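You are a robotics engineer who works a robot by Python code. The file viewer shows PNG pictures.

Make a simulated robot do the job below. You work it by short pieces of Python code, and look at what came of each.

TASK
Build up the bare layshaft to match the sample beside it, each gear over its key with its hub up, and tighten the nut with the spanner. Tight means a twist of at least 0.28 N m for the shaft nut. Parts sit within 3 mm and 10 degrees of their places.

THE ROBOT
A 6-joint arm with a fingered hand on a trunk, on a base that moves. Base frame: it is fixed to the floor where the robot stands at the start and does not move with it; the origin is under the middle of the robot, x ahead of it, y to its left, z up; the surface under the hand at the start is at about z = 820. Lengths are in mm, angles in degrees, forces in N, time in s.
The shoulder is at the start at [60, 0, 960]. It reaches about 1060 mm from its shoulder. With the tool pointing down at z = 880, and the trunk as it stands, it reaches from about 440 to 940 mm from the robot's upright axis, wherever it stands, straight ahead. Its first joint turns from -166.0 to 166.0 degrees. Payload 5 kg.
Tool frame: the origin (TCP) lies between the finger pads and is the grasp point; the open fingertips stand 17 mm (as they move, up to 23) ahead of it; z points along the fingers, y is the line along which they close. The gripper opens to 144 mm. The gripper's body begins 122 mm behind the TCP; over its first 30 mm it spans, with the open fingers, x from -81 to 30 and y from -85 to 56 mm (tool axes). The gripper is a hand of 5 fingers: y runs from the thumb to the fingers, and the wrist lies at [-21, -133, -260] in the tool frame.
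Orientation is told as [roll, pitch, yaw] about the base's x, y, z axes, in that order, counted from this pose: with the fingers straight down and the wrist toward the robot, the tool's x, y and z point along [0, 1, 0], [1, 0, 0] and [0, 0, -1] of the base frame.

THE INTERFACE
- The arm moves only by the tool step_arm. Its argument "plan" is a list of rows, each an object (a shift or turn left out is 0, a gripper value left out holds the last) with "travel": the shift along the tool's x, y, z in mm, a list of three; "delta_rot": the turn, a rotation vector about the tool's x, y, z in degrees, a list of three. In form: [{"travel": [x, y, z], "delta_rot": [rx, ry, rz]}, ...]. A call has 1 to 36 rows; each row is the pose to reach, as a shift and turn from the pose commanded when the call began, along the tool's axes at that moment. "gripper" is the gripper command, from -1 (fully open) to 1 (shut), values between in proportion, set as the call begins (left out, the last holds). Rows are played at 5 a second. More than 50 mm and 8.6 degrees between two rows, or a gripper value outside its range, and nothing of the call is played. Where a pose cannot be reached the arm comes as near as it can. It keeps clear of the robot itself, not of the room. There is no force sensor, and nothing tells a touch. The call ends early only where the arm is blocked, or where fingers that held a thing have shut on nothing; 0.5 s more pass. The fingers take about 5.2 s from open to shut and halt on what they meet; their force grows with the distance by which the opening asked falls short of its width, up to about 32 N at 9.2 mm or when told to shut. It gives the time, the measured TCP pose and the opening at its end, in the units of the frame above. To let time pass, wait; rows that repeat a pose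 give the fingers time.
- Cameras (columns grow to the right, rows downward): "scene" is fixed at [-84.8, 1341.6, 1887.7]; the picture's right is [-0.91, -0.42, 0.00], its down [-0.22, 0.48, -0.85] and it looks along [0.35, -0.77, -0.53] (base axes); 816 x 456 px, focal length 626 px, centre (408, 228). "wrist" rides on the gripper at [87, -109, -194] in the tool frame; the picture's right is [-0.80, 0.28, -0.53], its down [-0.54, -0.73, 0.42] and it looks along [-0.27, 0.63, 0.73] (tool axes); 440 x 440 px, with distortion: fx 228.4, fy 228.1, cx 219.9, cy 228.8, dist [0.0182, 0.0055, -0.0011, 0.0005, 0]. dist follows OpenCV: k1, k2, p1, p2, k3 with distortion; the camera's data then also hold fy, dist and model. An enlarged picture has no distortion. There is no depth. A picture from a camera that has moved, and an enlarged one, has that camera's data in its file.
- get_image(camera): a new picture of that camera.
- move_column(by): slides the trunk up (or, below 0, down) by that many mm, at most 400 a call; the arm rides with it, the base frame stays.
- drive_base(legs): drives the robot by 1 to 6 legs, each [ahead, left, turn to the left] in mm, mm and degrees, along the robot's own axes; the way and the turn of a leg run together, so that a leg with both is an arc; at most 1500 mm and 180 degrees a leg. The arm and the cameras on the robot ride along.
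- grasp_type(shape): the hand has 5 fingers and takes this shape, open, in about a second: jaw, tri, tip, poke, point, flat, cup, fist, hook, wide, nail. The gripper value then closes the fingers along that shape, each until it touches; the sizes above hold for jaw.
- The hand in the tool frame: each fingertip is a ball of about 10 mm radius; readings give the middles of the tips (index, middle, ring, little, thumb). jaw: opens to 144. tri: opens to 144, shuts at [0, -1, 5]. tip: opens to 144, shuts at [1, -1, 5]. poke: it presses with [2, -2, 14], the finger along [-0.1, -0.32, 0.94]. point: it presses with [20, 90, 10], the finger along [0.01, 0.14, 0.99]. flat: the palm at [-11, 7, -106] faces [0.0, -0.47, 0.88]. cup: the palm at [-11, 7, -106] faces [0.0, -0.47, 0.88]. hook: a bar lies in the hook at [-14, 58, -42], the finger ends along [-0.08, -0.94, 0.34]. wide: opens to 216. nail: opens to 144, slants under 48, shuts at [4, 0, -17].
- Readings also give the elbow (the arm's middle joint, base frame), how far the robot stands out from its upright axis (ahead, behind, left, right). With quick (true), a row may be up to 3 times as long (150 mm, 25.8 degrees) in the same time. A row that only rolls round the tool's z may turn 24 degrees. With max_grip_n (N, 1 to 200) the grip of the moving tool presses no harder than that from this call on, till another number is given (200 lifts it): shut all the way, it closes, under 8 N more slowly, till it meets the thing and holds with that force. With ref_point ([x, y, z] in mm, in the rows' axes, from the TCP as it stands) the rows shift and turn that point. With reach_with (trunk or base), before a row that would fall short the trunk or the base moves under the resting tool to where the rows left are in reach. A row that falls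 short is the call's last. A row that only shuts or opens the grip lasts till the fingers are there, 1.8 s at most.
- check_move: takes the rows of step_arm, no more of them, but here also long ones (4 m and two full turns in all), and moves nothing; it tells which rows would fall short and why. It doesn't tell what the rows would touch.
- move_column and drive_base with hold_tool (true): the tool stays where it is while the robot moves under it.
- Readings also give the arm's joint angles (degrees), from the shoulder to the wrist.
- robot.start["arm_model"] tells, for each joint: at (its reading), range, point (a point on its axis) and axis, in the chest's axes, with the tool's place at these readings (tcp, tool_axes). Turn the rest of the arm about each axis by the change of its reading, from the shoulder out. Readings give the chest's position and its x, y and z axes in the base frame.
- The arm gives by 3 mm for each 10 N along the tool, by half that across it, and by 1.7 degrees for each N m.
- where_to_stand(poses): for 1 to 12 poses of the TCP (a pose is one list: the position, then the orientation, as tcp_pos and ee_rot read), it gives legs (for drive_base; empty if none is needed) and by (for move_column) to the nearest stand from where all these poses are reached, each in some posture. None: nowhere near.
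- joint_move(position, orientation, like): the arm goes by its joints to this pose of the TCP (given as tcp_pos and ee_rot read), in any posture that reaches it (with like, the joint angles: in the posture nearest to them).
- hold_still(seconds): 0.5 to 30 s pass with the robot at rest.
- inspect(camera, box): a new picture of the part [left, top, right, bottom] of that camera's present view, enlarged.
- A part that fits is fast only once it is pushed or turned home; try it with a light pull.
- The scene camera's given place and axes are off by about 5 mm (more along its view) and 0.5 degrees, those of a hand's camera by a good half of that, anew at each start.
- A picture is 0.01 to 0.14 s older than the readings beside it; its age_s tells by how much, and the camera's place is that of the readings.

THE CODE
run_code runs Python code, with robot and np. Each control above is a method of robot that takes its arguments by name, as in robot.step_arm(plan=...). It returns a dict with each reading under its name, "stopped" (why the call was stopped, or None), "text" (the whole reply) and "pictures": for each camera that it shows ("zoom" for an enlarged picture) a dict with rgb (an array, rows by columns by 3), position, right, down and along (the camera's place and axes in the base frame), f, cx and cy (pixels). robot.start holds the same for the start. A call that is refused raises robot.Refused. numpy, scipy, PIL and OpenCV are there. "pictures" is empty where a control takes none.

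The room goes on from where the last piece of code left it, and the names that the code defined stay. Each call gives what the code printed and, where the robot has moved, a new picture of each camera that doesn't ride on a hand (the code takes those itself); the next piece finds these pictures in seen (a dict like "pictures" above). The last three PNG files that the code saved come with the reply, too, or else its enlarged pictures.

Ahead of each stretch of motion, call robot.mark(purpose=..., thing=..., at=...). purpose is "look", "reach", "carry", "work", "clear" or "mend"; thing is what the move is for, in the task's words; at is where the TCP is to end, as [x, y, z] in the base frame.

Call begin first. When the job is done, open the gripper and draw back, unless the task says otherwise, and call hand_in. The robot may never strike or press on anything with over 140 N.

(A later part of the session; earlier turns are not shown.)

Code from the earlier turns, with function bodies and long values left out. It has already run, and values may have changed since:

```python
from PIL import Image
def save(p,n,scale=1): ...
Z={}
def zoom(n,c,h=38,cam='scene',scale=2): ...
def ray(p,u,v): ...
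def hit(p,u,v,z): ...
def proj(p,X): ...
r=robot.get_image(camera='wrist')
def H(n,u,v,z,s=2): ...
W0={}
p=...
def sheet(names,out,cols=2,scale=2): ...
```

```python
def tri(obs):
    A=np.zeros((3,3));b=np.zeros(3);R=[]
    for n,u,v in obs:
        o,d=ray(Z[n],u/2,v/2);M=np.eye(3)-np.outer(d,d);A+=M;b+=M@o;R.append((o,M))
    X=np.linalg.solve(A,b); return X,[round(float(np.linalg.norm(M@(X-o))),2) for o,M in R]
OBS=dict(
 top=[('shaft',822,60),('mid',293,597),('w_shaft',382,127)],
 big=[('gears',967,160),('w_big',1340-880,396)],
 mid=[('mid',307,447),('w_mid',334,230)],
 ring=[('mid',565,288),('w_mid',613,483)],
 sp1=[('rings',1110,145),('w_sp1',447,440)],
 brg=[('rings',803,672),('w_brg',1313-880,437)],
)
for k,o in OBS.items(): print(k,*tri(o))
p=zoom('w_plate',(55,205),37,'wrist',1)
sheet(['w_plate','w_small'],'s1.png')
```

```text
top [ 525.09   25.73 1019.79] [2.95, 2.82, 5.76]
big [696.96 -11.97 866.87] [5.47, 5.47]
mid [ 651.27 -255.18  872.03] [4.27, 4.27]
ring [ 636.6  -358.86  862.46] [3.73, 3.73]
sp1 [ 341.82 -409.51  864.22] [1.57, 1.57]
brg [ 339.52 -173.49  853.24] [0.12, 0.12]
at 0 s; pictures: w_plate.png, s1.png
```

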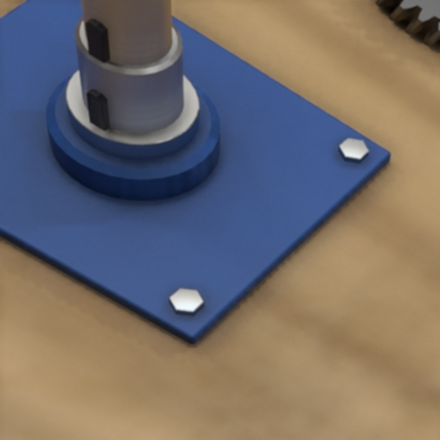

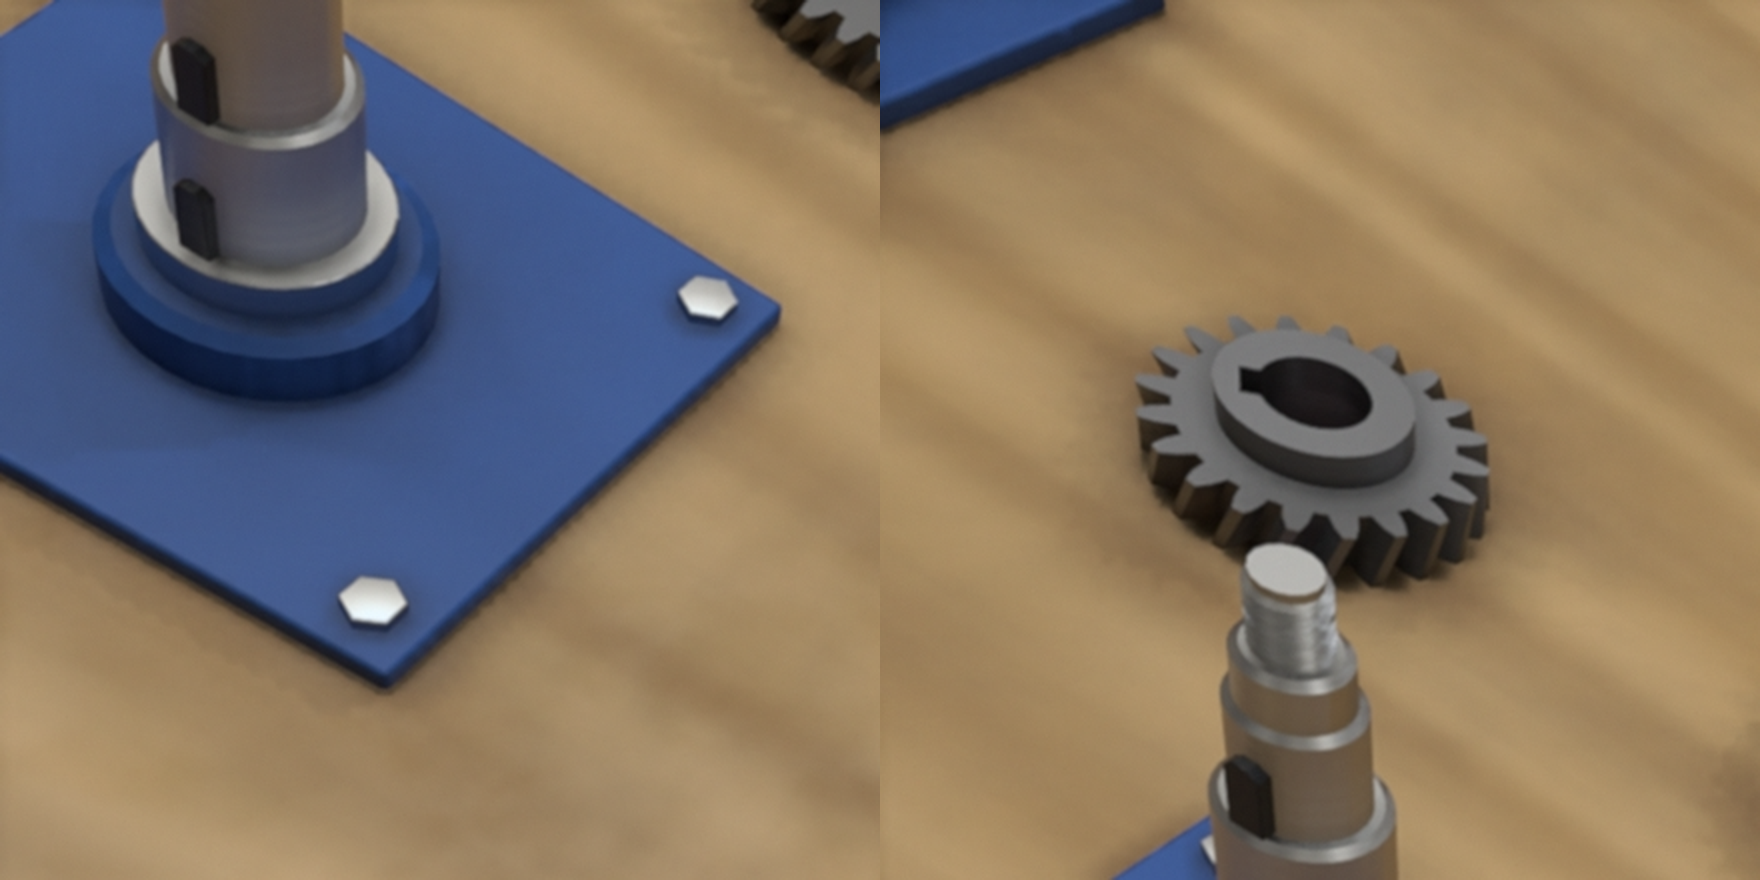

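```python
import cv2
from scipy.spatial.transform import Rotation as Rot
from scipy.optimize import least_squares
from scipy.ndimage import map_coordinates, gaussian_filter
def circ(c,r,a,n=None):
    c=np.asarray(c,float)
    e1=np.array([1.,0,0]);e2=np.array([0,1.,0])
    if n is not None:
        n=np.asarray(n,float);n=n/np.linalg.norm(n); e1=e1-n*(e1@n);e1/=np.linalg.norm(e1);e2=np.cross(n,e1)
    return c+r*(np.outer(np.cos(a),e1)+np.outer(np.sin(a),e2))
def edges(p,P,N,w,sign=0):
    if 'sm' not in p: p['sm']=gaussian_filter(p['rgb'].astype(float),(0.7,0.7,0))
    t=np.arange(-w-1,w+1.01,0.25)
    Q=P[:,None,:]+N[:,None,:]*t[None,:,None]
    I=np.stack([map_coordinates(p['sm'][...,k],[Q[...,1]-.5,Q[...,0]-.5],order=1,mode='nearest') for k in range(3)],-1)
    D=I[:,4:]-I[:,:-4]; tt=t[2:-2]
    G=np.linalg.norm(D,axis=-1) if sign==0 else np.maximum(sign*D.sum(-1)/1.7,0)
    Gw=G*np.exp(-0.5*(tt/(w*1.2))**2)
    k=Gw.argmax(1); s=[];g=[]
    for i,kk in enumerate(k):
        lo=max(kk-4,0);hi=min(kk+5,len(tt)); ww=np.maximum(G[i,lo:hi]-0.6*G[i,kk],0)+1e-9
        s.append((ww*tt[lo:hi]).sum()/ww.sum()); g.append(G[i,kk] if 0<kk<len(tt)-1 else 0)
    E=P+N*np.array(s)[:,None]; g=np.array(g)
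    h_,w_=p['rgb'].shape[:2]
    g[(E[:,0]<2)|(E[:,1]<2)|(E[:,0]>w_-2)|(E[:,1]>h_-2)]=0
    return E,g
def fitc(n,uv,z,r,arc=None,sign=0,ws=(4,2.5,1.5),fixr=False,s=2,nrm=None,mask=None,gmin=4):
    # uv in 2x picture coordinates (or a 3D point); arc in degrees about the direction toward the camera
    p=Z[n]; c=hit(p,uv[0]/s,uv[1]/s,z) if len(uv)==2 else np.array(uv,float)
    z=c[2]
    a0=np.arctan2(*(p['position']-c)[[1,0]])
    arcs=[(-180,180)] if arc is None else (arc if isinstance(arc,list) else [arc])
    a=a0+np.radians(np.concatenate([np.arange(lo,hi,3.) for lo,hi in arcs]))
    x=np.array([c[0],c[1],r])
    for w in ws:
        P=proj(p,circ([x[0],x[1],z],x[2],a,nrm));T=proj(p,circ([x[0],x[1],z],x[2],a+1e-3,nrm))-P
        N=np.stack([T[:,1],-T[:,0]],1);N/=np.linalg.norm(N,axis=1)[:,None]
        N*=np.sign(((P-proj(p,[x[0],x[1],z]))*N).sum(1))[:,None]
        E,g=edges(p,P,N,w,sign); ok=g>gmin
        if mask is not None: ok&=mask(E[:,0]*s,E[:,1]*s)
        f=lambda y:((proj(p,circ([y[0],y[1],z],r if fixr else y[2],a,nrm))-E)*N).sum(1)[ok]
        so=least_squares(f,x,loss='cauchy',f_scale=0.2*w); x=so.x
    res=f(x); c=np.array([x[0],x[1],z])
    p.setdefault('draw',[]).append((proj(p,circ(c,x[2],a,nrm)),E[ok]))
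    uv2=proj(p,c); D=np.linalg.norm(c-p['position'])
    return dict(n=n,uv=uv2,c=c,r=x[2],ang=x[2]/D,med=np.median(abs(res)),inl=(abs(res)<0.5).sum()/len(a))
def show(names,out,cols=2,scale=2,crop=None,clear=True):
    ims=[]
    for n in names:
        p=Z[n]; im=np.array(Image.fromarray(p['rgb']).resize((int(p['rgb'].shape[1]*scale),int(p['rgb'].shape[0]*scale)),Image.LANCZOS))
        for P,E in p.get('draw',[]):
            for q in P: cv2.circle(im,(int(q[0]*scale*16-8),int(q[1]*scale*16-8)),14,(0,255,0),-1,cv2.LINE_AA,4)
        if clear: p['draw']=[]
        ims.append(Image.fromarray(im))
    cols=min(cols,len(ims)); rows=[ims[i:i+cols] for i in range(0,len(ims),cols)]
    S=Image.new('RGB',(max(sum(i.width for i in r) for r in rows),sum(max(i.height for i in r) for r in rows)))
    y=0
    for r in rows:
        x=0
        for i in r: S.paste(i,(x,y)); x+=i.width
        y+=max(i.height for i in r)
    S.save(out)
CO=[]  # circle observations
def add(name,o,userad=True):
    o=dict(o);o['name']=name;o['userad']=userad
    CO[:]=[q for q in CO if not(q['name']==name and q['n']==o['n'])];CO.append(o)
    print(name,o['n'],o['c'],'r %.2f med %.2f inl %.2f'%(o['r'],o['med'],o['inl']))
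def addp(name,n,u,v):
    CO[:]=[q for q in CO if not(q['name']==name and q['n']==n)]
    CO.append(dict(name=name,n=n,uv=np.array([u/2,v/2]),userad=False,manual=True))
add('big',fitc('gears',(967,160),845,16,sign=1))
add('small',fitc('gears',(660,634),845,10.5,sign=1))
add('mid',fitc('mid',(307,447),845,13.3,sign=1))
add('big',fitc('w_big',(460,396),845,16,sign=1))
add('small',fitc('w_small',(1314-880,392),845,10.5,sign=1))
add('mid',fitc('w_mid',(334,230),845,13.3,sign=1))
add('top',fitc('shaft',(822,60),1000,5,sign=-1,ws=(2,1.5,1)),False)
add('top',fitc('mid',(293,597),1000,5,sign=-1,ws=(2,1.5,1)),False)
add('top',fitc('w_shaft',(382,127),1000,5,sign=-1,ws=(2,1.5,1)),False)
add('brg',fitc('rings',(803,672),832,9,sign=1))
add('brg',fitc('w_brg',(433,437),832,9,sign=1))
add('sp1',fitc('rings',(1110,145),834,16,sign=1))
add('sp1',fitc('w_sp1',(447,440),834,16,sign=1))
add('sp2',fitc('wash',(1225,96),842,13.3,sign=1))
add('washer',fitc('wash',(378,294),833,6.5,sign=-1,arc=(-80,80)))
add('nut',fitc('wash',(489,778),831,6.3,sign=1))
add('collar',fitc('shaft',(822,556),858,21,sign=-1,arc=(-110,110)))
add('collar',fitc('w_shaft',(414,598),858,21,sign=-1,arc=(-110,110)))
show(['gears','mid','shaft','rings','wash'],'s1.png',2,1.2);show(['w_big','w_small','w_mid','w_shaft','w_brg','w_sp1'],'s2.png',3,1.5)
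```

```text
big gears [720.72 -46.17 845.  ] r 16.78 med 0.19 inl 0.93
small gears [695.43 119.51 845.  ] r 10.56 med 0.11 inl 0.88
mid mid [ 676.08 -301.59  845.  ] r 13.66 med 0.14 inl 0.92
big w_big [707.72  -5.53 845.  ] r 16.27 med 0.05 inl 0.93
small w_small [681.55 150.95 845.  ] r 10.15 med 0.06 inl 0.90
mid w_mid [ 665.71 -257.11  845.  ] r 13.20 med 0.05 inl 0.96
top shaft [ 542.49   -6.87 1000.  ] r 5.20 med 0.07 inl 1.00
top mid [ 542.51   -6.85 1000.  ] r 5.20 med 0.09 inl 1.00
top w_shaft [ 531.69   35.15 1000.  ] r 5.17 med 0.09 inl 0.95
brg rings [ 348.05 -204.27  832.  ] r 8.99 med 0.11 inl 1.00
brg w_brg [ 343.46 -171.99  832.  ] r 8.72 med 0.06 inl 1.00
sp1 rings [ 352.09 -460.19  834.  ] r 16.72 med 0.14 inl 1.00
sp1 w_sp1 [ 349.38 -419.79  834.  ] r 16.32 med 0.06 inl 1.00
sp2 wash [373.67  41.56 842.  ] r 13.52 med 0.12 inl 1.00
washer wash [522.84 176.52 833.  ] r 6.59 med 0.07 inl 1.00
nut wash [432.87 305.56 831.  ] r 6.37 med 0.08 inl 1.00
collar shaft [539.9   -0.29 858.  ] r 21.29 med 0.16 inl 0.96
collar w_shaft [530.03  32.46 858.  ] r 20.90 med 0.16 inl 0.97
at 0 s; pictures: s1.png, s2.png
```

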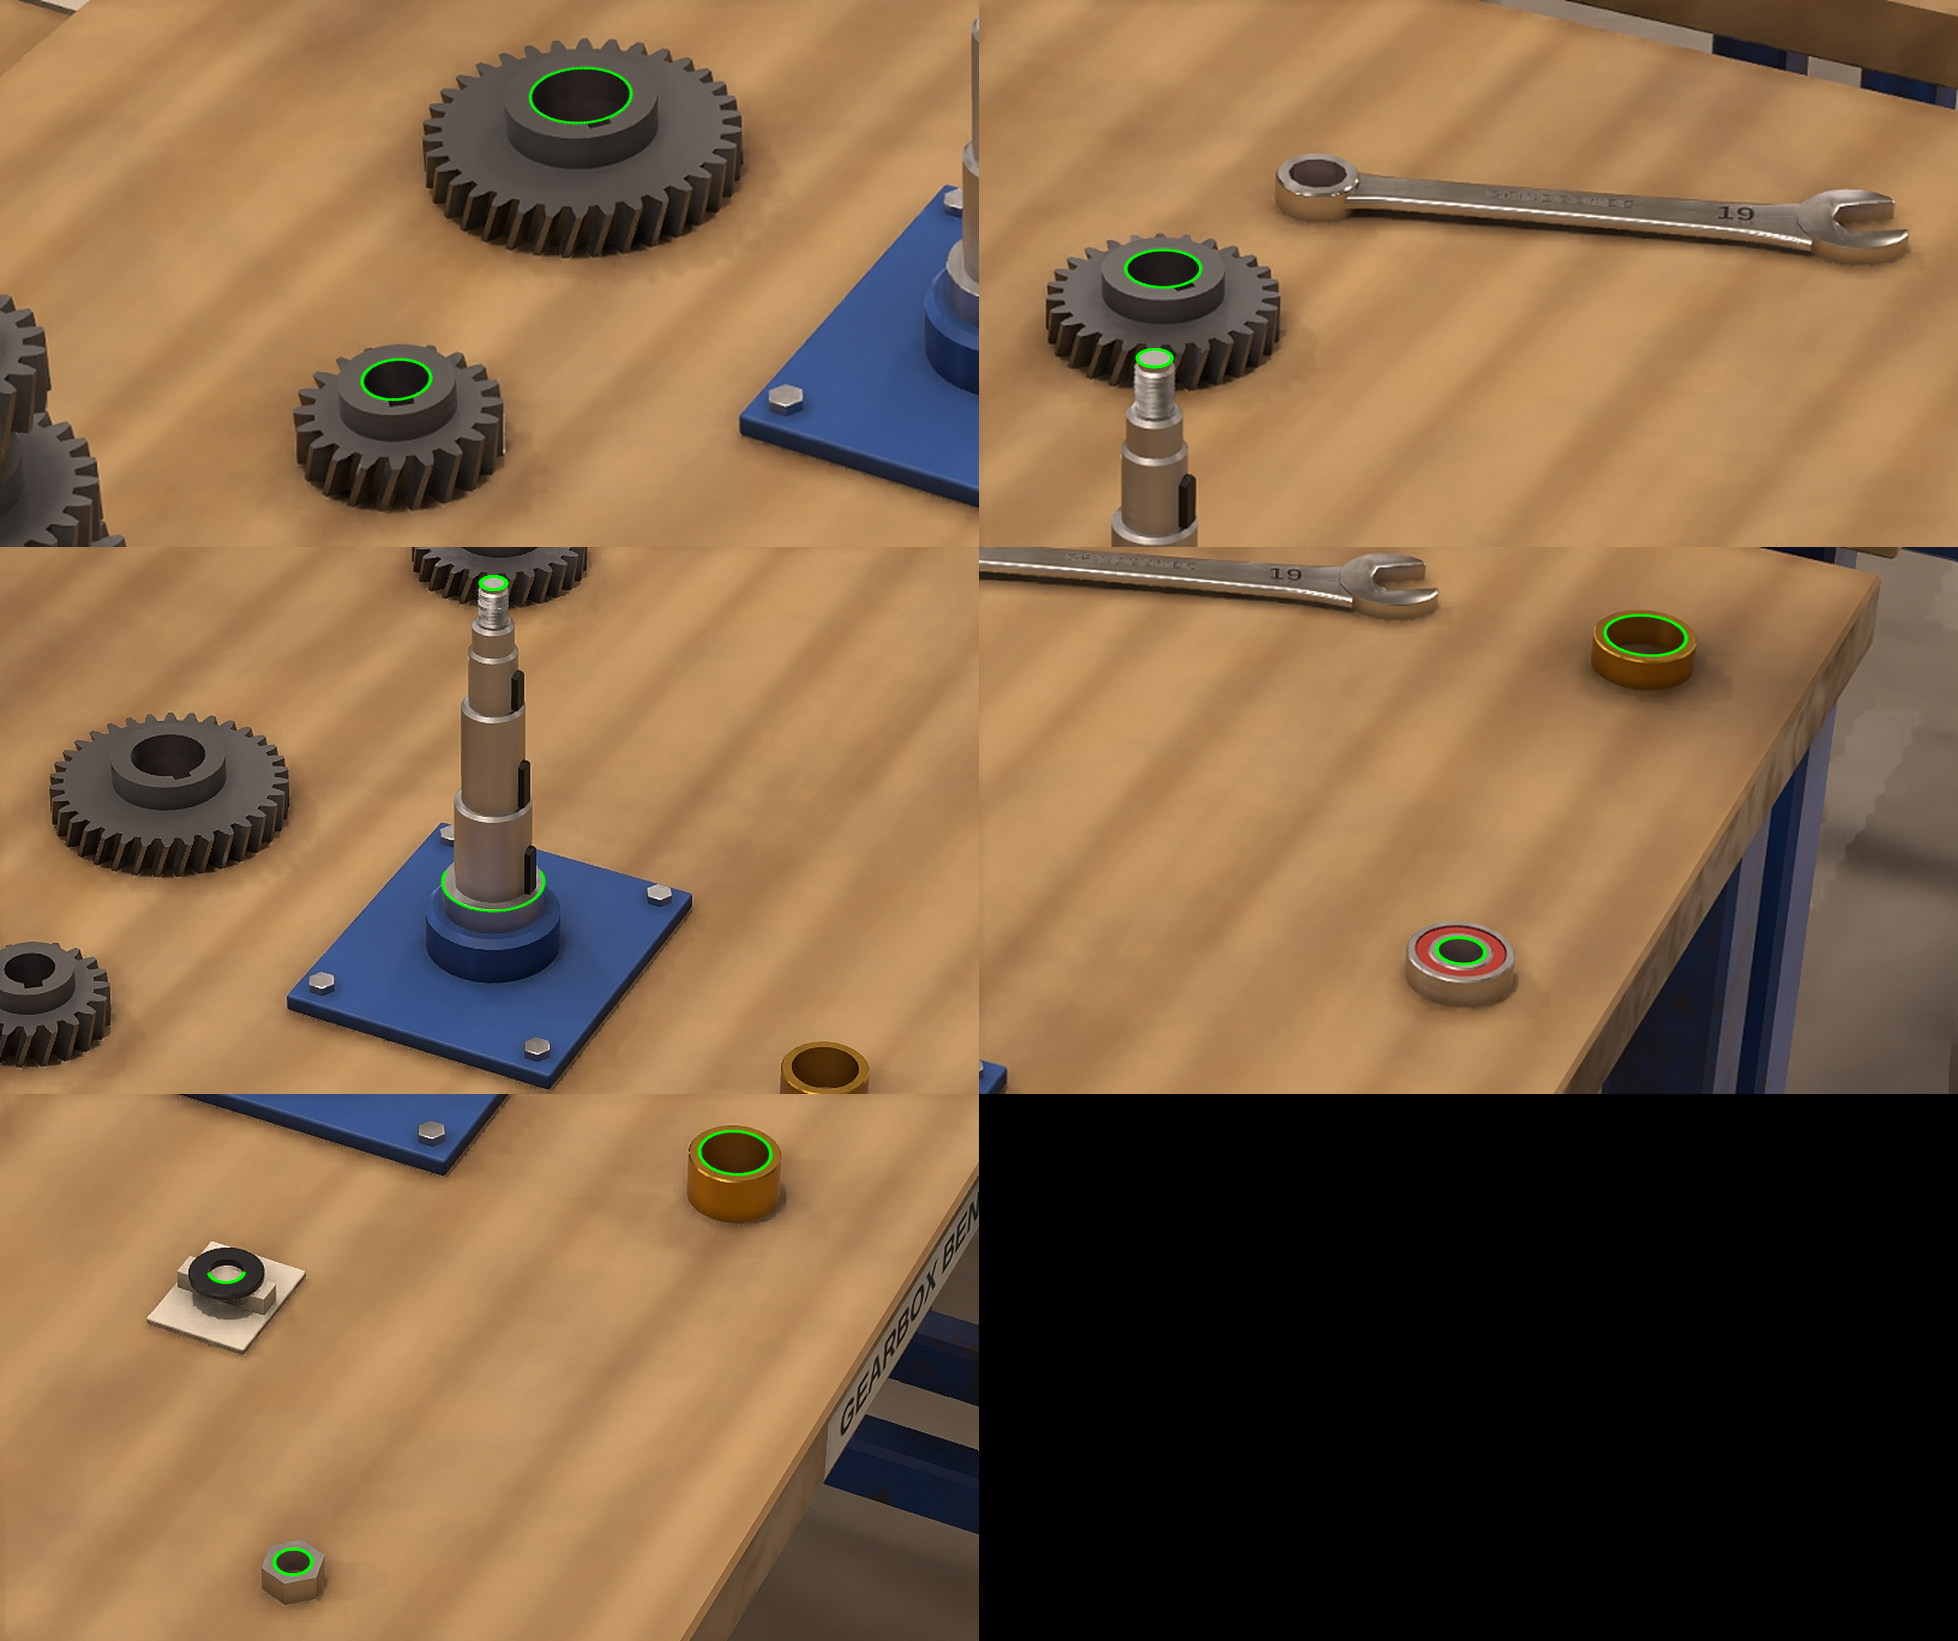

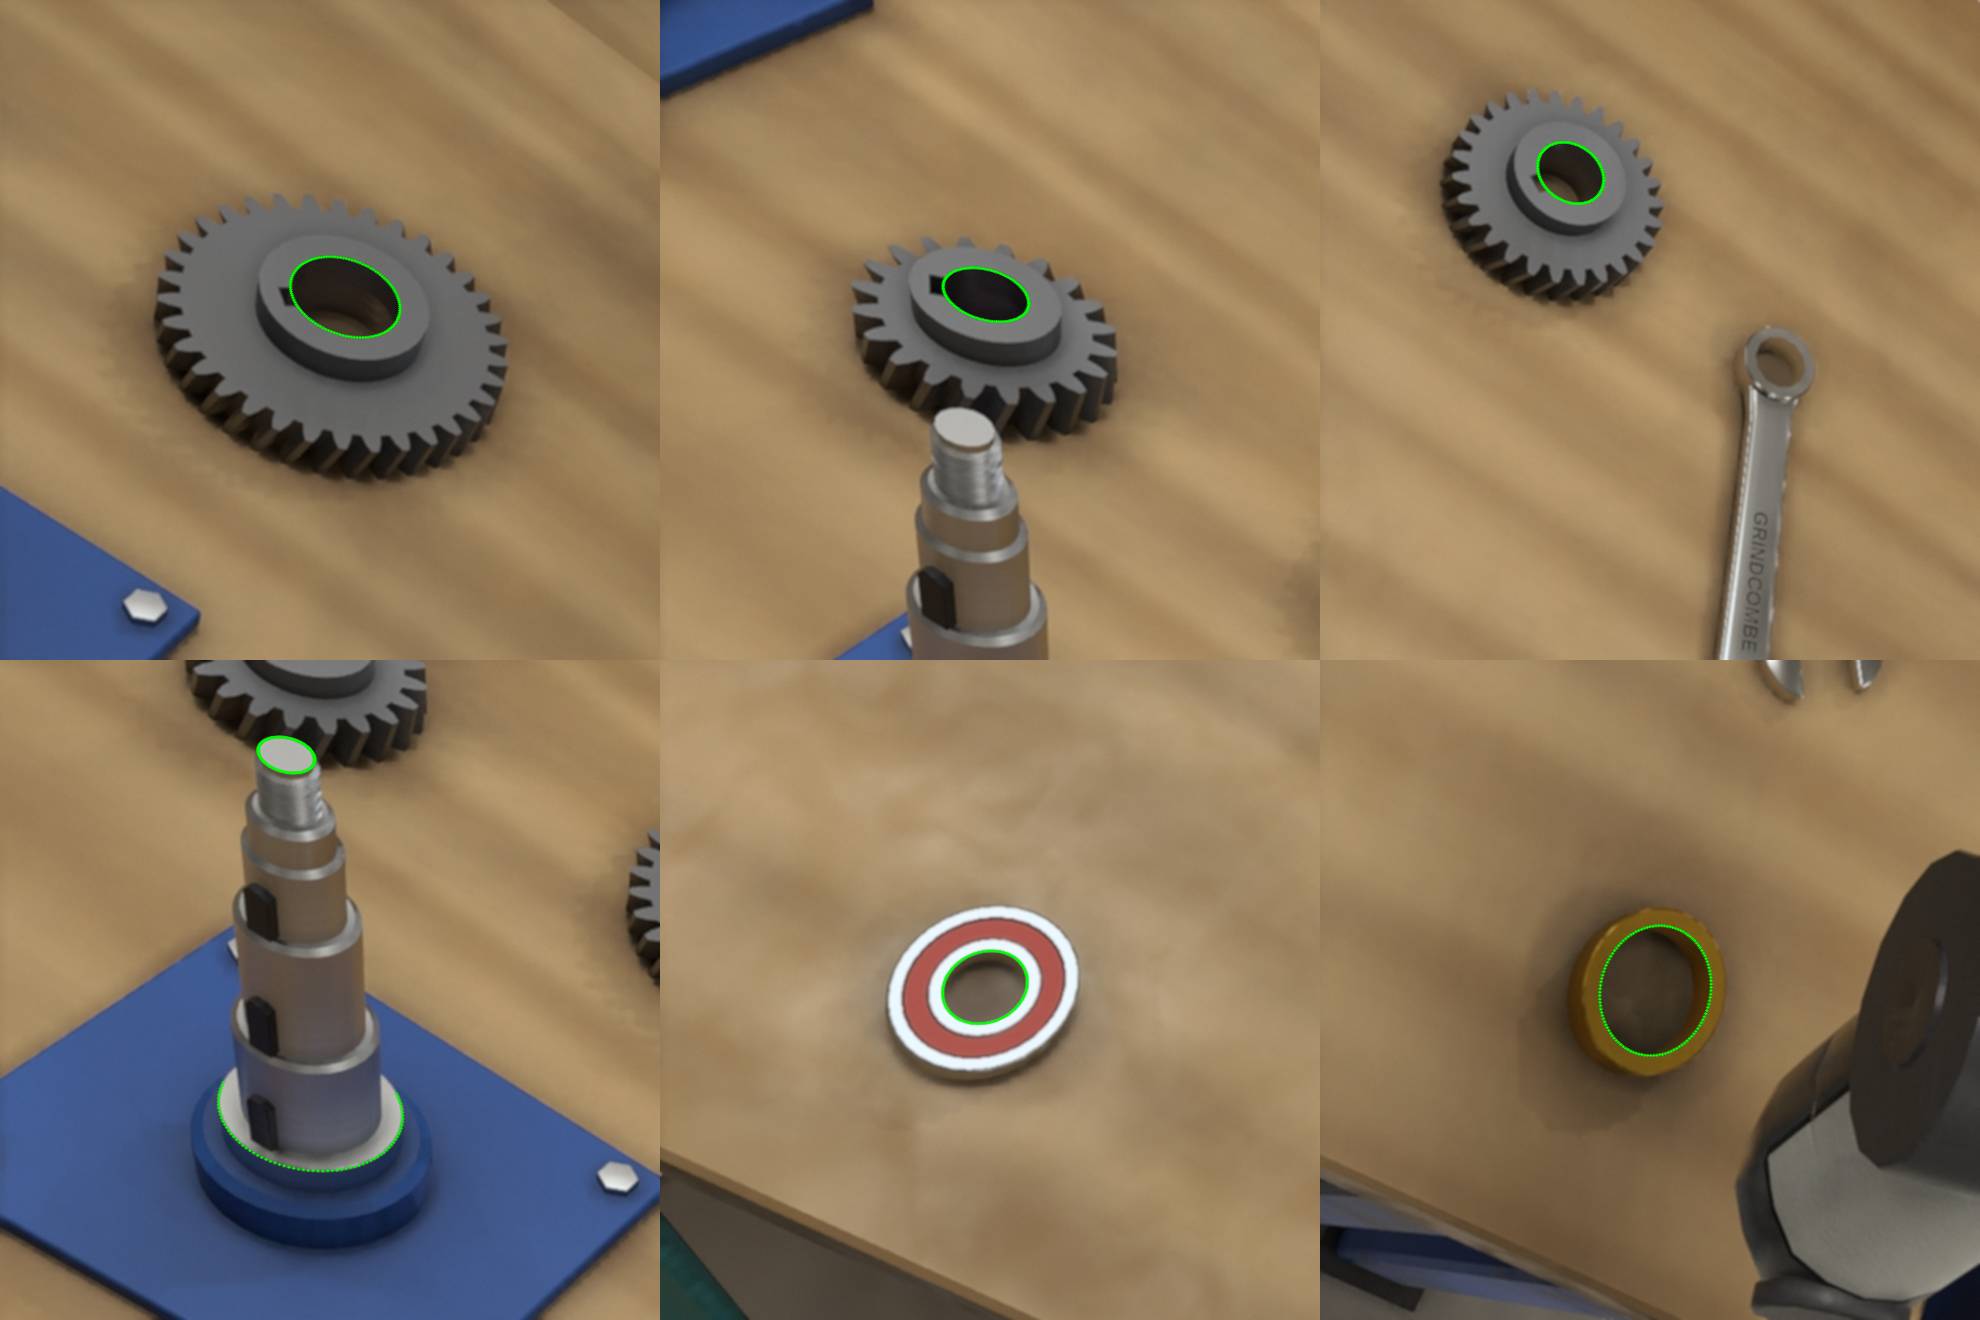

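```python
CAL=dict(scene=np.zeros(6),wrist=np.zeros(6)); VIEW={}; PTS={}
def raw(p):
    if 'raw' not in p:
        M=np.stack([p['right'],p['down'],p['along']],1);U,_,V=np.linalg.svd(M)
        p['raw']=(np.array(p['position'],float),U@V)
        p['cam']='scene' if p['position'][1]>1300 else 'wrist'
        p['view']=tuple(np.round(p['position'],1))
    return p['raw']
def corr(p,cal=None,view=None):
    o,M=raw(p); c=(cal or CAL)[p['cam']]
    o2=o+M@c[:3]; M2=M@Rot.from_rotvec(np.radians(c[3:])).as_matrix()
    v=(VIEW if view is None else view).get(p['view'])
    if p['cam']=='wrist' and v is not None:
        o2=o2+v[:3]; M2=Rot.from_rotvec(np.radians(v[3:])).as_matrix()@M2
    return o2,M2
def apply(p):
    o,M=corr(p); p['position']=o;p['right'],p['down'],p['along']=M.T; return p
def zoom(n,c,h=38,cam='scene',scale=0):
    w=h*816/456 if cam=='scene' else h
    W_,H_=(816,456) if cam=='scene' else (440,440)
    c=[min(max(c[0],w),W_-w),min(max(c[1],h),H_-h)]
    r=robot.inspect(camera=cam,box=[float(c[0]-w),float(c[1]-h),float(c[0]+w),float(c[1]+h)]); p=apply(r['pictures']['zoom']); Z[n]=p
    if scale: save(p,n+'.png',scale)
    return p
CONS=[lambda P:(P['top']-P['collar'])[:2]/0.1,
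      lambda P:np.array([P['big'][2]-P['mid'][2],P['big'][2]-P['small'][2]])/0.2,
      lambda P:np.array([P['b1'][2]-P['b2'][2],P['b1'][2]-P['b3'][2],P['b1'][2]-P['b4'][2]])/0.1]
def BA(vs=(0.25,0.04),verbose=True):
    for p in Z.values(): raw(p)
    names=sorted({o['name'] for o in CO}); views=sorted({Z[o['n']]['view'] for o in CO if Z[o['n']]['cam']=='wrist'})
    for nm in names:
        if nm not in PTS:
            o=[q for q in CO if q['name']==nm][0]; PTS[nm]=o['c'].copy() if 'c' in o else hit(Z[o['n']],*o['uv'],830)
    z0={nm:PTS[nm][2] for nm in names}
    x0=np.concatenate([CAL['scene'],CAL['wrist']]+[VIEW.get(v,np.zeros(6)) for v in views]+[PTS[n] for n in names])
    def un(x):
        k=12+6*len(views)
        return dict(scene=x[:6],wrist=x[6:12]),{v:x[12+6*i:18+6*i] for i,v in enumerate(views)},{n:x[k+3*i:k+3*i+3] for i,n in enumerate(names)}
    def f(x):
        cal,vw,P=un(x);R=[];cache={}
        for o in CO:
            p=Z[o['n']]
            if p['view'] not in cache: cache[p['view']]=corr(p,cal,vw)
            c,M=cache[p['view']];X=(P[o['name']]-c)@M
            R.append((np.array([p['cx'],p['cy']])+p['f']*X[:2]/X[2]-o['uv'])/(0.8 if o.get('manual') else 0.4))
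        R+= [cal['scene']/[5,5,9,.5,.5,.5],cal['wrist']/[3,3,4,.3,.3,.3]]+[v/([vs[0]]*3+[vs[1]]*3) for v in vw.values()]
        R+=[np.atleast_1d(c(P)) for c in CONS]+[np.array([(P[n][2]-z0[n])/200 for n in names])]
        return np.concatenate(R)
    so=least_squares(f,x0,loss='soft_l1',f_scale=2.5);cal,vw,P=un(so.x)
    CAL.update(cal);VIEW.update(vw);PTS.update(P)
    sd=np.sqrt(np.diag(np.linalg.inv(so.jac.T@so.jac)));sc,_,sp=un(sd)
    for p in Z.values(): apply(p)
    r=f(so.x)
    print('cost',round(so.cost,1),'scene',cal['scene'],sc['scene'],'\nwrist',cal['wrist'],sc['wrist'])
    if verbose:
        for n in names: print(n,P[n],sp[n])
        for v in views: print('view',np.array(v),vw[v])
    print('big res',[(o['name'],o['n'],r[2*i:2*i+2].round(1).tolist()) for i,o in enumerate(CO) if abs(r[2*i:2*i+2]).max()>2])
addp('b1','shaft',536,720);addp('b1','gears',1310,659);addp('b2','shaft',895,830);addp('b2','wash',719,59);addp('b3','shaft',1099,575)
addp('b3','w_plate',373,600);addp('b4','w_plate',708,297);addp('b4','w_shaft',824,689)
addp('ring','mid',565,288);addp('ring','w_mid',613,483)
BA()
```

```text
cost 24.7 scene [ 0.49 -0.97 -0.71 -0.69 -0.21 -0.39] [4.39 3.67 8.35 0.09 0.15 0.13] 
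wrist [-0.29 -0.03  0.48 -0.12 -0.28  0.33] [2.85 2.87 3.71 0.14 0.11 0.14]
b1 [579.63  93.25 831.08] [3.73 3.37 4.9 ]
b2 [481.45  95.24 831.08] [3.45 3.27 4.9 ]
b3 [478.81 -22.87 831.08] [3.51 3.18 4.9 ]
b4 [576.98 -24.97 831.08] [3.8  3.31 4.9 ]
big [704.98  -4.23 846.25] [4.19 3.47 5.01]
brg [ 342.13 -168.2   831.38] [3.4  3.18 4.85]
collar [529.29  35.34 858.52] [3.55 3.22 4.79]
mid [ 662.09 -254.06  845.96] [4.3  3.67 5.03]
nut [424.   331.15 831.  ] [ 96.34 191.12 200.  ]
ring [ 649.21 -362.4   832.51] [4.45 3.99 5.23]
small [681.51 153.78 845.44] [4.   3.57 4.97]
sp1 [ 346.75 -415.36  833.86] [3.76 3.9  5.03]
sp2 [366.44  72.38 842.  ] [ 86.36 242.53 200.  ]
top [ 529.31   35.36 1003.43] [3.54 3.21 4.17]
washer [512.63 206.38 833.  ] [113.3 215.1 200. ]
view [ 232.3 -214.6 1440.1] [ 0.    0.   -0.    0.01  0.   -0.  ]
big res [('big', 'gears', [-1.2, 4.3]), ('big', 'w_big', [0.9, 3.1])]
at 0 s; pictures: none, as the robot has not moved
```

```python
CONS.pop(1); BA()
def zr(n,u,v,c,r):
    # height at which the pixel's ray meets the near side of a vertical cylinder
    o,d=ray(Z[n],u/2,v/2); q=o[:2]-np.array(c[:2]);a=d[:2]@d[:2];b=q@d[:2];D=b*b-a*(q@q-r*r)
    t=(-b-np.sqrt(max(D,0)))/a; X=o+t*d; return round(X[2],1),round(np.degrees(np.arctan2(X[1]-c[1],X[0]-c[0])),1)
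def rect(n,c,half,px=8,z=None):
    c=np.array(c,float); g=(np.arange(2*half*px)+.5)/px-half
    X=np.stack(np.broadcast_arrays(c[0]+g[None,:],c[1]-g[:,None],c[2] if z is None else z),-1)
    uv=proj(Z[n],X).astype(np.float32)-.5
    return cv2.remap(Z[n]['rgb'],uv[...,0],uv[...,1],cv2.INTER_CUBIC)
def side(n,c,half,z0,z1,px=6):
    p=Z[n];d=np.array(c[:2])-p['position'][:2];d/=np.linalg.norm(d);e=np.array([d[1],-d[0]])
    g=(np.arange(2*half*px)+.5)/px-half; zz=z1-(np.arange((z1-z0)*px)+.5)/px
    X=np.stack(np.broadcast_arrays(c[0]+e[0]*g[None,:],c[1]+e[1]*g[None,:],zz[:,None]),-1)
    uv=proj(p,X).astype(np.float32)-.5
    im=cv2.remap(p['rgb'],uv[...,0],uv[...,1],cv2.INTER_CUBIC)
    for z in range(z0,z1):
        y=int((z1-z)*px)
        if z%10==0: cv2.line(im,(0,y),(30,y),(255,255,255),1);cv2.putText(im,str(z),(32,y+4),0,.45,(255,255,255),1)
        elif z%5==0: cv2.line(im,(0,y),(14,y),(255,255,255),1)
    return im
def gam(im,g=0.6): return (255*(im/255.)**g).astype(np.uint8)
S=PTS['top']
add('stop',fitc('sample',(751,69),S[2],5,sign=-1,ws=(2,1.5,1),arc=(-80,80)),False); SS=CO.pop()['c']
Image.fromarray(np.hstack([side('shaft',S,35,835,1010),side('w_shaft',S,35,835,1010),gam(side('sample',SS,60,835,1010))])).save('s1.png')
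Image.fromarray(gam(np.vstack([np.hstack([rect(n,PTS[k],25,10) for n,k in L]) for L in ([('gears','big'),('mid','mid'),('gears','small')],[('w_big','big'),('w_mid','mid'),('w_small','small')])]))).save('s2.png')
```

```text
cost 3.6 scene [ 0.62 -1.14 -1.49 -0.7  -0.23 -0.35] [4.39 3.83 8.43 0.11 0.15 0.13] 
wrist [-0.31 -0.03  0.68 -0.11 -0.24  0.33] [2.86 2.87 3.73 0.14 0.11 0.14]
b1 [580.57  92.97 830.43] [3.76 3.39 4.99]
b2 [482.26  95.04 830.43] [3.47 3.3  4.99]
b3 [479.59 -23.1  830.43] [3.53 3.22 4.99]
b4 [577.89 -25.21 830.43] [3.83 3.34 4.99]
big [705.63  -4.34 846.77] [4.22 3.5  5.06]
brg [ 342.76 -168.51  830.6 ] [3.41 3.2  4.96]
collar [530.02  35.15 858.  ] [3.57 3.25 4.86]
mid [ 663.27 -254.82  844.88] [4.34 3.67 5.2 ]
nut [424.5  331.72 831.  ] [ 96.45 191.   200.  ]
ring [ 650.2  -363.08  831.75] [4.49 3.99 5.4 ]
small [682.59 153.61 844.65] [4.04 3.62 5.01]
sp1 [ 347.38 -416.05  832.85] [3.77 3.89 5.23]
sp2 [366.82  73.05 842.  ] [ 86.45 242.37 200.  ]
top [ 530.01   35.17 1003.04] [3.56 3.24 4.22]
washer [513.15 206.89 833.  ] [113.41 214.98 200.  ]
view [ 232.3 -214.6 1440.1] [ 0.    0.   -0.    0.01  0.   -0.  ]
big res []
stop sample [ 716.89  332.69 1003.04] r 4.97 med 0.08 inl 1.00
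at 0 s; pictures: s1.png, s2.png
```

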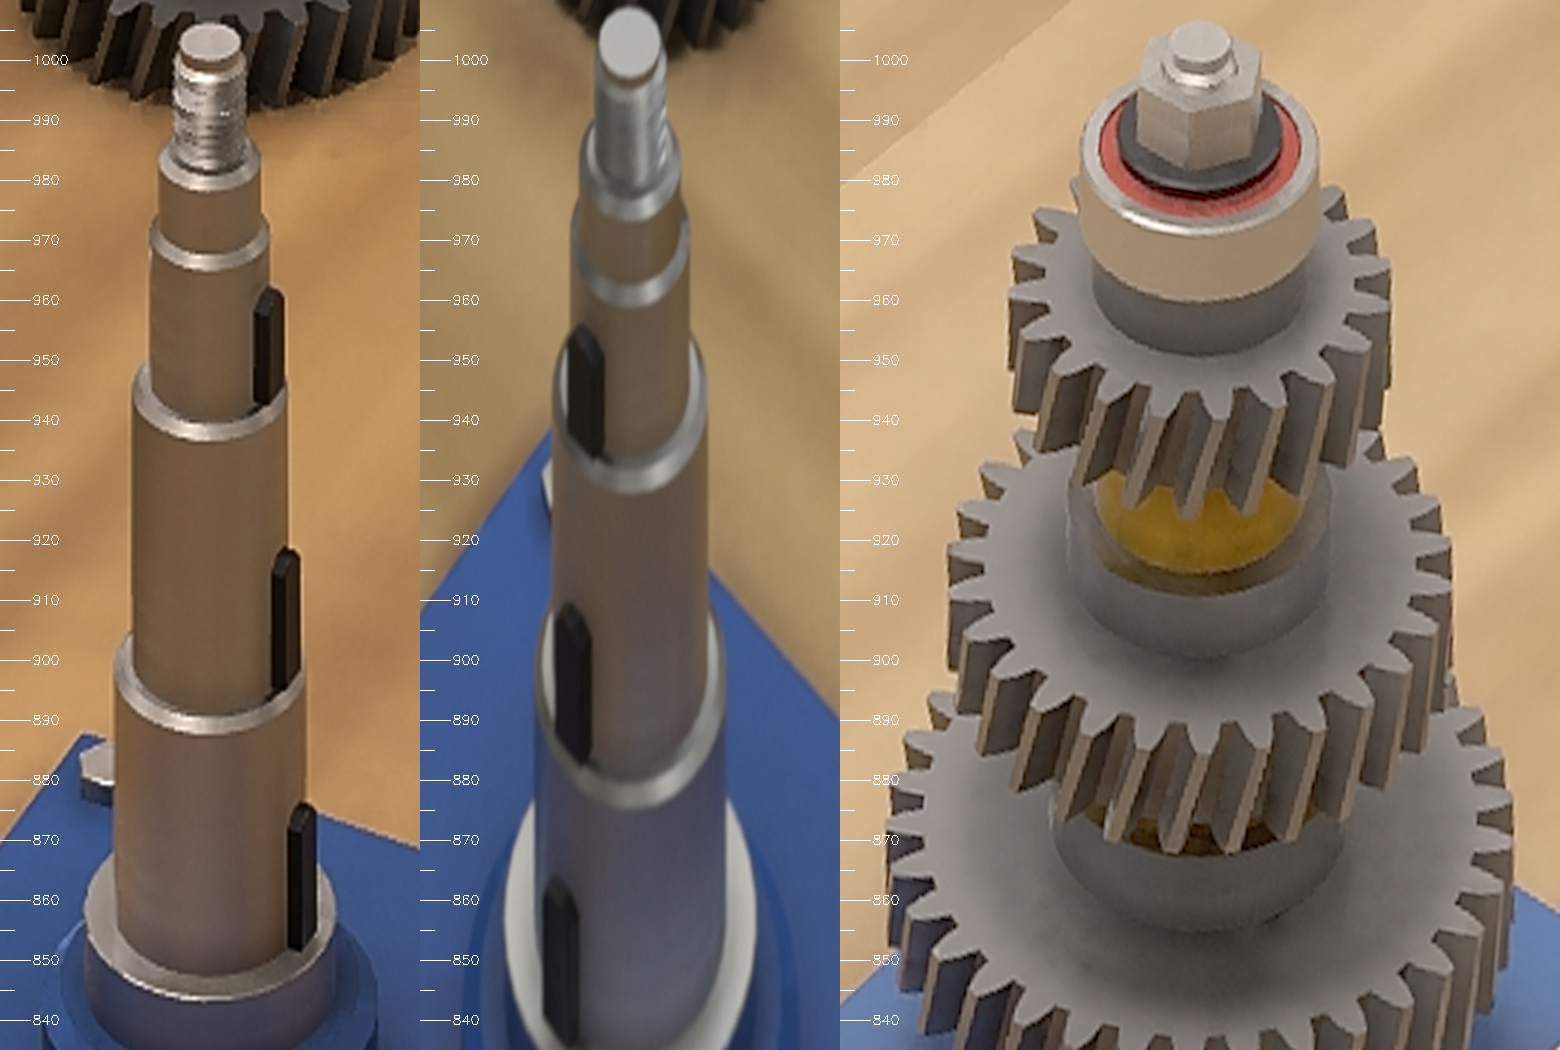

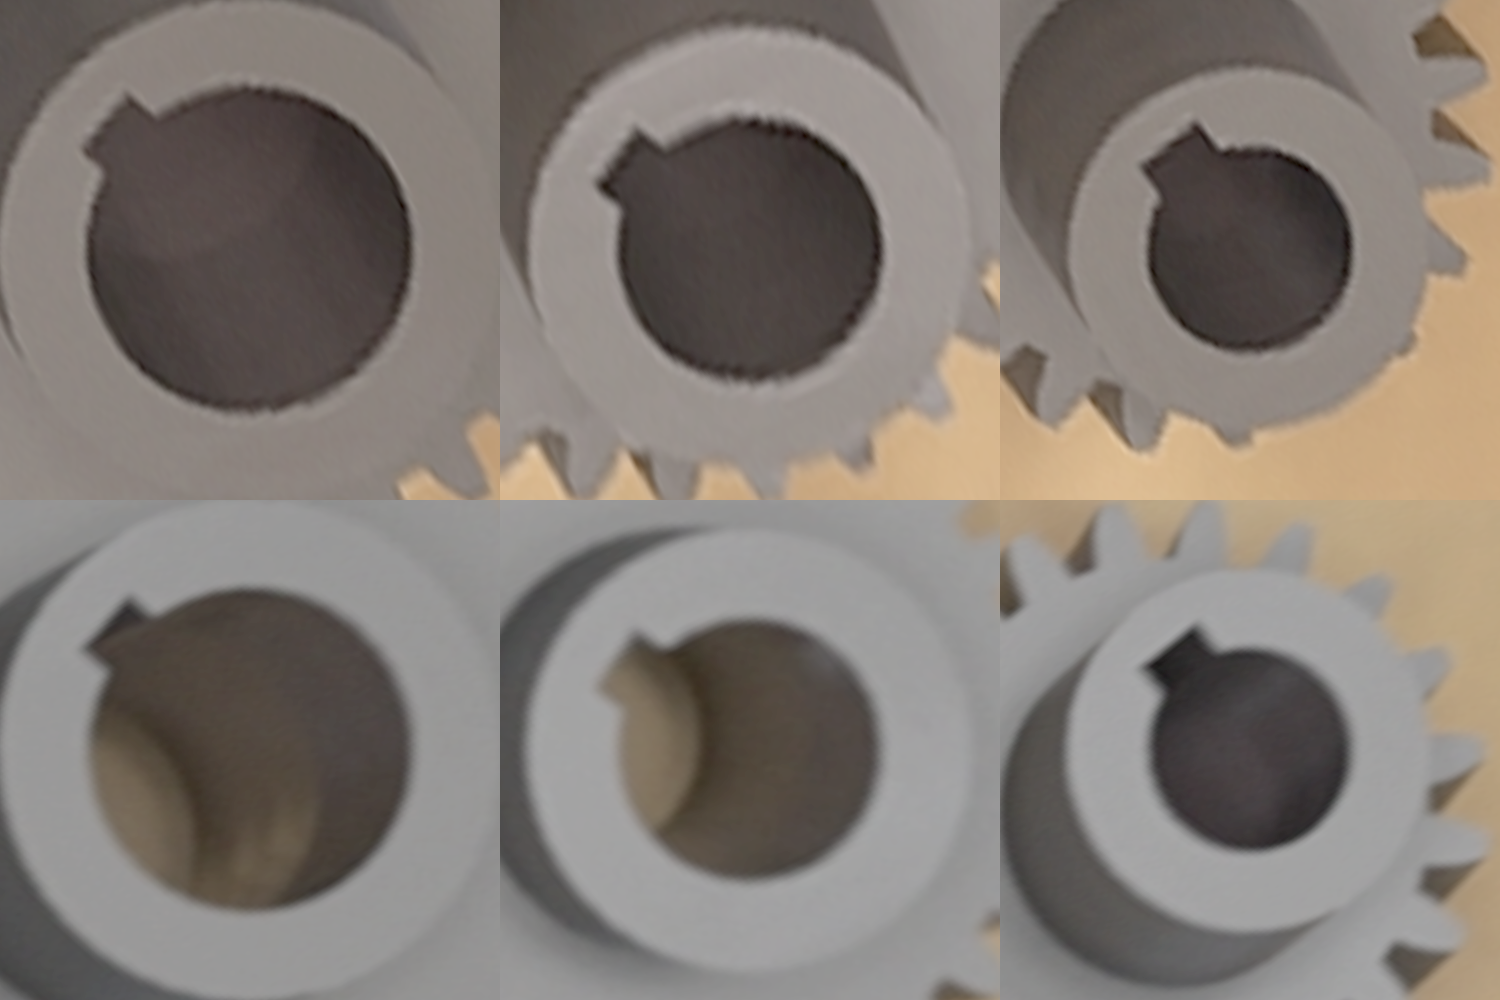

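```python
AM=robot.start['arm_model']; Q0=np.array(AM['at']); RNG=np.array(AM['range'])
R0=np.array([[0,1,0],[1,0,0],[0,0,-1.]]).T
def RR(e): return Rot.from_euler('xyz',e,degrees=True).as_matrix()@R0
def EE(R): return Rot.from_matrix(R@R0.T).as_euler('xyz',degrees=True)
def rv(v): return Rot.from_rotvec(np.radians(v)).as_matrix()
def lg(R): return np.degrees(Rot.from_matrix(R).as_rotvec())
CH=np.array([0.2,-0.3,959.6])
def FK(q,ch=None):
    R=np.eye(3);t=np.zeros(3);J=[]
    for i in range(7):
        p=np.array(AM['point'][i]);J.append(R@p+t)
        if i==2: continue
        a=np.array(AM['axis'][i]);Ri=rv(a/np.linalg.norm(a)*(q[i]-Q0[i]))
        t=t+R@(p-Ri@p);R=R@Ri
    ch=CH if ch is None else ch
    return R@np.array(AM['tcp'])+t+ch,R@np.array(AM['tool_axes']).T,np.array(J)+ch
IDX=[0,1,3,4,5,6]
def IK(p,R,q0,ch=None):
    def f(x):
        q=np.zeros(7);q[IDX]=x;a,b,_=FK(q,ch);return np.r_[a-p,5*lg(b@R.T)]
    s=least_squares(f,np.array(q0,float)[IDX],method='lm');q=np.zeros(7);q[IDX]=s.x
    return q,np.linalg.norm(s.fun),np.min(np.minimum(q-RNG[:,0],RNG[:,1]-q)[IDX])
print(FK(Q0)[:2])
for nm,p,ys in [('big',[705,-4,837],[-20]),('mid',[663,-255,837],[-14,-30]),('small',[682,154,837],[-30]),('shaft lo',[530,35,875],[0,20,40]),('shaft hi',[530,35,1040],[0,20,40]),
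   ('sp1',[347,-416,836],[-40,-20,0,20]),('sp2',[367,73,838],[0,20,40,60,80]),('brg',[343,-168,835],[0,20,40,60]),('washer',[513,207,836],[90,70]),('nut',[424,332,835],[30,60,90])]:
    for y in ys:
        q,e,m=IK(np.array(p),RR([22,0,y]),[10,10,0,110,0,60,-90]);print(nm,y,q.round(0),round(e,1),round(m))
# part sizes
for n,k,r,uv in [('gears','big',25,(970,281)),('gears','big',47.5,(968,349)),('gears','big',47.5,(970,429)),('gears','small',18,(664,733)),('gears','small',27.5,(660,783)),('gears','small',27.5,(665,852)),
  ('mid','mid',22,(307,538)),('mid','mid',37.5,(376,584)),('mid','mid',37.5,(355,650)),('rings','sp1',21,(1106,238)),('rings','brg',20,(800,766)),('wash','sp2',17.5,(1222,214))]:
    print(k,r,zr(n,*uv,PTS[k],r))
for n,k,r in [('rings','sp1',21),('w_sp1','sp1',21),('w_brg','brg',20),('wash','sp2',17.5),('wash','washer',14)]:
    o=fitc(n,PTS[k],0,r,arc=(80,280));print(k,o['c'],o['r'])
for p in Z.values(): p['draw']=[]
```

```text
(array([ 342.7, -299.8, 1247.2]), array([[ 0.,  1.,  0.],
       [ 1., -0., -0.],
       [-0.,  0., -1.]]))
big -20 [  8.  16.   0. 112.  37.  17. -22.] 0.0 35
mid -14 [ 37.  26.   0.  96.  41.  46. -65.] 0.0 51
mid -30 [ 34.  21.   0. 105.  45.  30. -46.] 0.0 42
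small -30 [-15.  13.   0. 115. 135. -19. -79.] 0.0 29
shaft lo 0 [ 14.  -8.   0. 134.  46.  37. -58.] 0.0 13
shaft lo 20 [ 17.   1.   0. 124.  39.  56. -80.] 0.0 23
shaft lo 40 [ 18.  10.   0. 113.  29.  73. -97.] 0.0 34
shaft hi 0 [ 14. -17.   0. 117.  19.  59. -37.] 0.0 30
shaft hi 20 [ 17.  -7.   0. 109.  21.  76. -65.] 0.0 38
shaft hi 40 [ 18.   2.   0.  98.  15.  93. -87.] 0.0 49
sp1 -40 [ 75.   9.   0. 121.  45.  51. -83.] 0.0 26
sp1 -20 [ 76.  18.   0. 109.  32.  69. -97.] 0.0 38
sp1 0 [  74.   26.    0.   97.   19.   86. -111.] 0.0 50
sp1 20 [  71.   34.    0.   85.    5.  102. -126.] 0.0 46
sp2 0 [ 14. -38.   0. 161.  42.  39. -56.] 0.0 -14
sp2 20 [ 20. -24.   0. 153.  42.  56. -86.] 0.0 -6
sp2 40 [  20.  -12.    0.  143.   33.   69. -104.] 0.0 4
sp2 60 [  16.   -2.    0.  134.   22.   80. -117.] 0.0 13
sp2 80 [  11.    5.    0.  126.   11.   90. -129.] 0.0 21
brg 0 [  62.   -8.    0.  140.   32.   70. -106.] 0.0 7
brg 20 [  59.    1.    0.  130.   21.   81. -119.] 0.0 17
brg 40 [  53.    8.    0.  122.    9.   92. -131.] 0.0 25
brg 60 [  47.   14.    0.  115.   -2.  101. -143.] 0.0 29
washer 90 [  -7.   29.    0.   93.   12.   94. -119.] 0.0 53
washer 70 [  -5.   21.    0.  105.   26.   77. -105.] 0.0 42
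nut 30 [-28.  -3.   0. 136.  59.  24. -57.] 0.0 11
nut 60 [-22.   8.   0. 122.  44.  53. -86.] 0.0 25
nut 90 [ -22.   21.    0.  104.   24.   79. -107.] 0.0 43
big 25 (np.float64(834.8), np.float64(118.7))
big 47.5 (np.float64(834.4), np.float64(118.3))
big 47.5 (np.float64(815.4), np.float64(117.9))
small 18 (np.float64(835.2), np.float64(120.6))
small 27.5 (np.float64(831.1), np.float64(118.6))
small 27.5 (np.float64(815.3), np.float64(118.6))
mid 22 (np.float64(835.5), np.float64(115.1))
mid 37.5 (np.float64(831.6), np.float64(138.2))
mid 37.5 (np.float64(816.0), np.float64(131.1))
sp1 21 (np.float64(819.4), np.float64(107.2))
brg 20 (np.float64(819.2), np.float64(108.9))
sp2 17.5 (np.float64(822.7), np.float64(111.7))
sp1 [ 347.25 -416.14  832.85] 20.408133665188814
sp1 [ 347.37 -415.9   832.85] 21.00261777306681
brg [ 342.74 -168.49  830.6 ] 19.498472301350706
sp2 [366.59  73.77 842.  ] 17.460657396500604
washer [512.96 207.3  833.  ] 13.927246077264904
at 0 s; pictures: none, as the robot has not moved
```

```python
robot.mark(purpose='reach',thing='large gear',at=[705,-4,840])
r=robot.grasp_type(shape='tip'); print(r['text'])
zoom('hand',(520,75),50,scale=1.5)
p=robot.get_image(camera='wrist')['pictures']['wrist']; save(p,'w.png',2)
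```

```text
clock: 0.9
tcp_pos: [341.8, -299.7, 1246.7]
ee_rot: [0.0, 0.0, 0.0]
grip_width: 140.0
shape: tip
fingertips: [[0.4, 75.8, 5.6], [-13.0, -5.3, -60.2], [-36.3, -10.0, -75.7], [-52.4, -12.9, -80.2], [0.7, -83.2, 3.6]]
joint angles: [65.1, -8.1, 0.0, 75.8, -5.0, 115.0, -95.3]
elbow: [55.3, 9.8, 1316.8]
trunk travel left (down, up): [-369.0, 221.0]
robot x, y, heading: [2.6, 2.2, 0.3]
stands out: [432.0, 319.0, 319.0, 389.0]
chest position: [0.1, -0.3, 959.6]
chest axes: [[1.0, 0.0, 0.0], [0.0, 1.0, 0.0003], [0.0, -0.0003, 1.0]]
at 1 s; pictures: scene, hand.png, w.png
```

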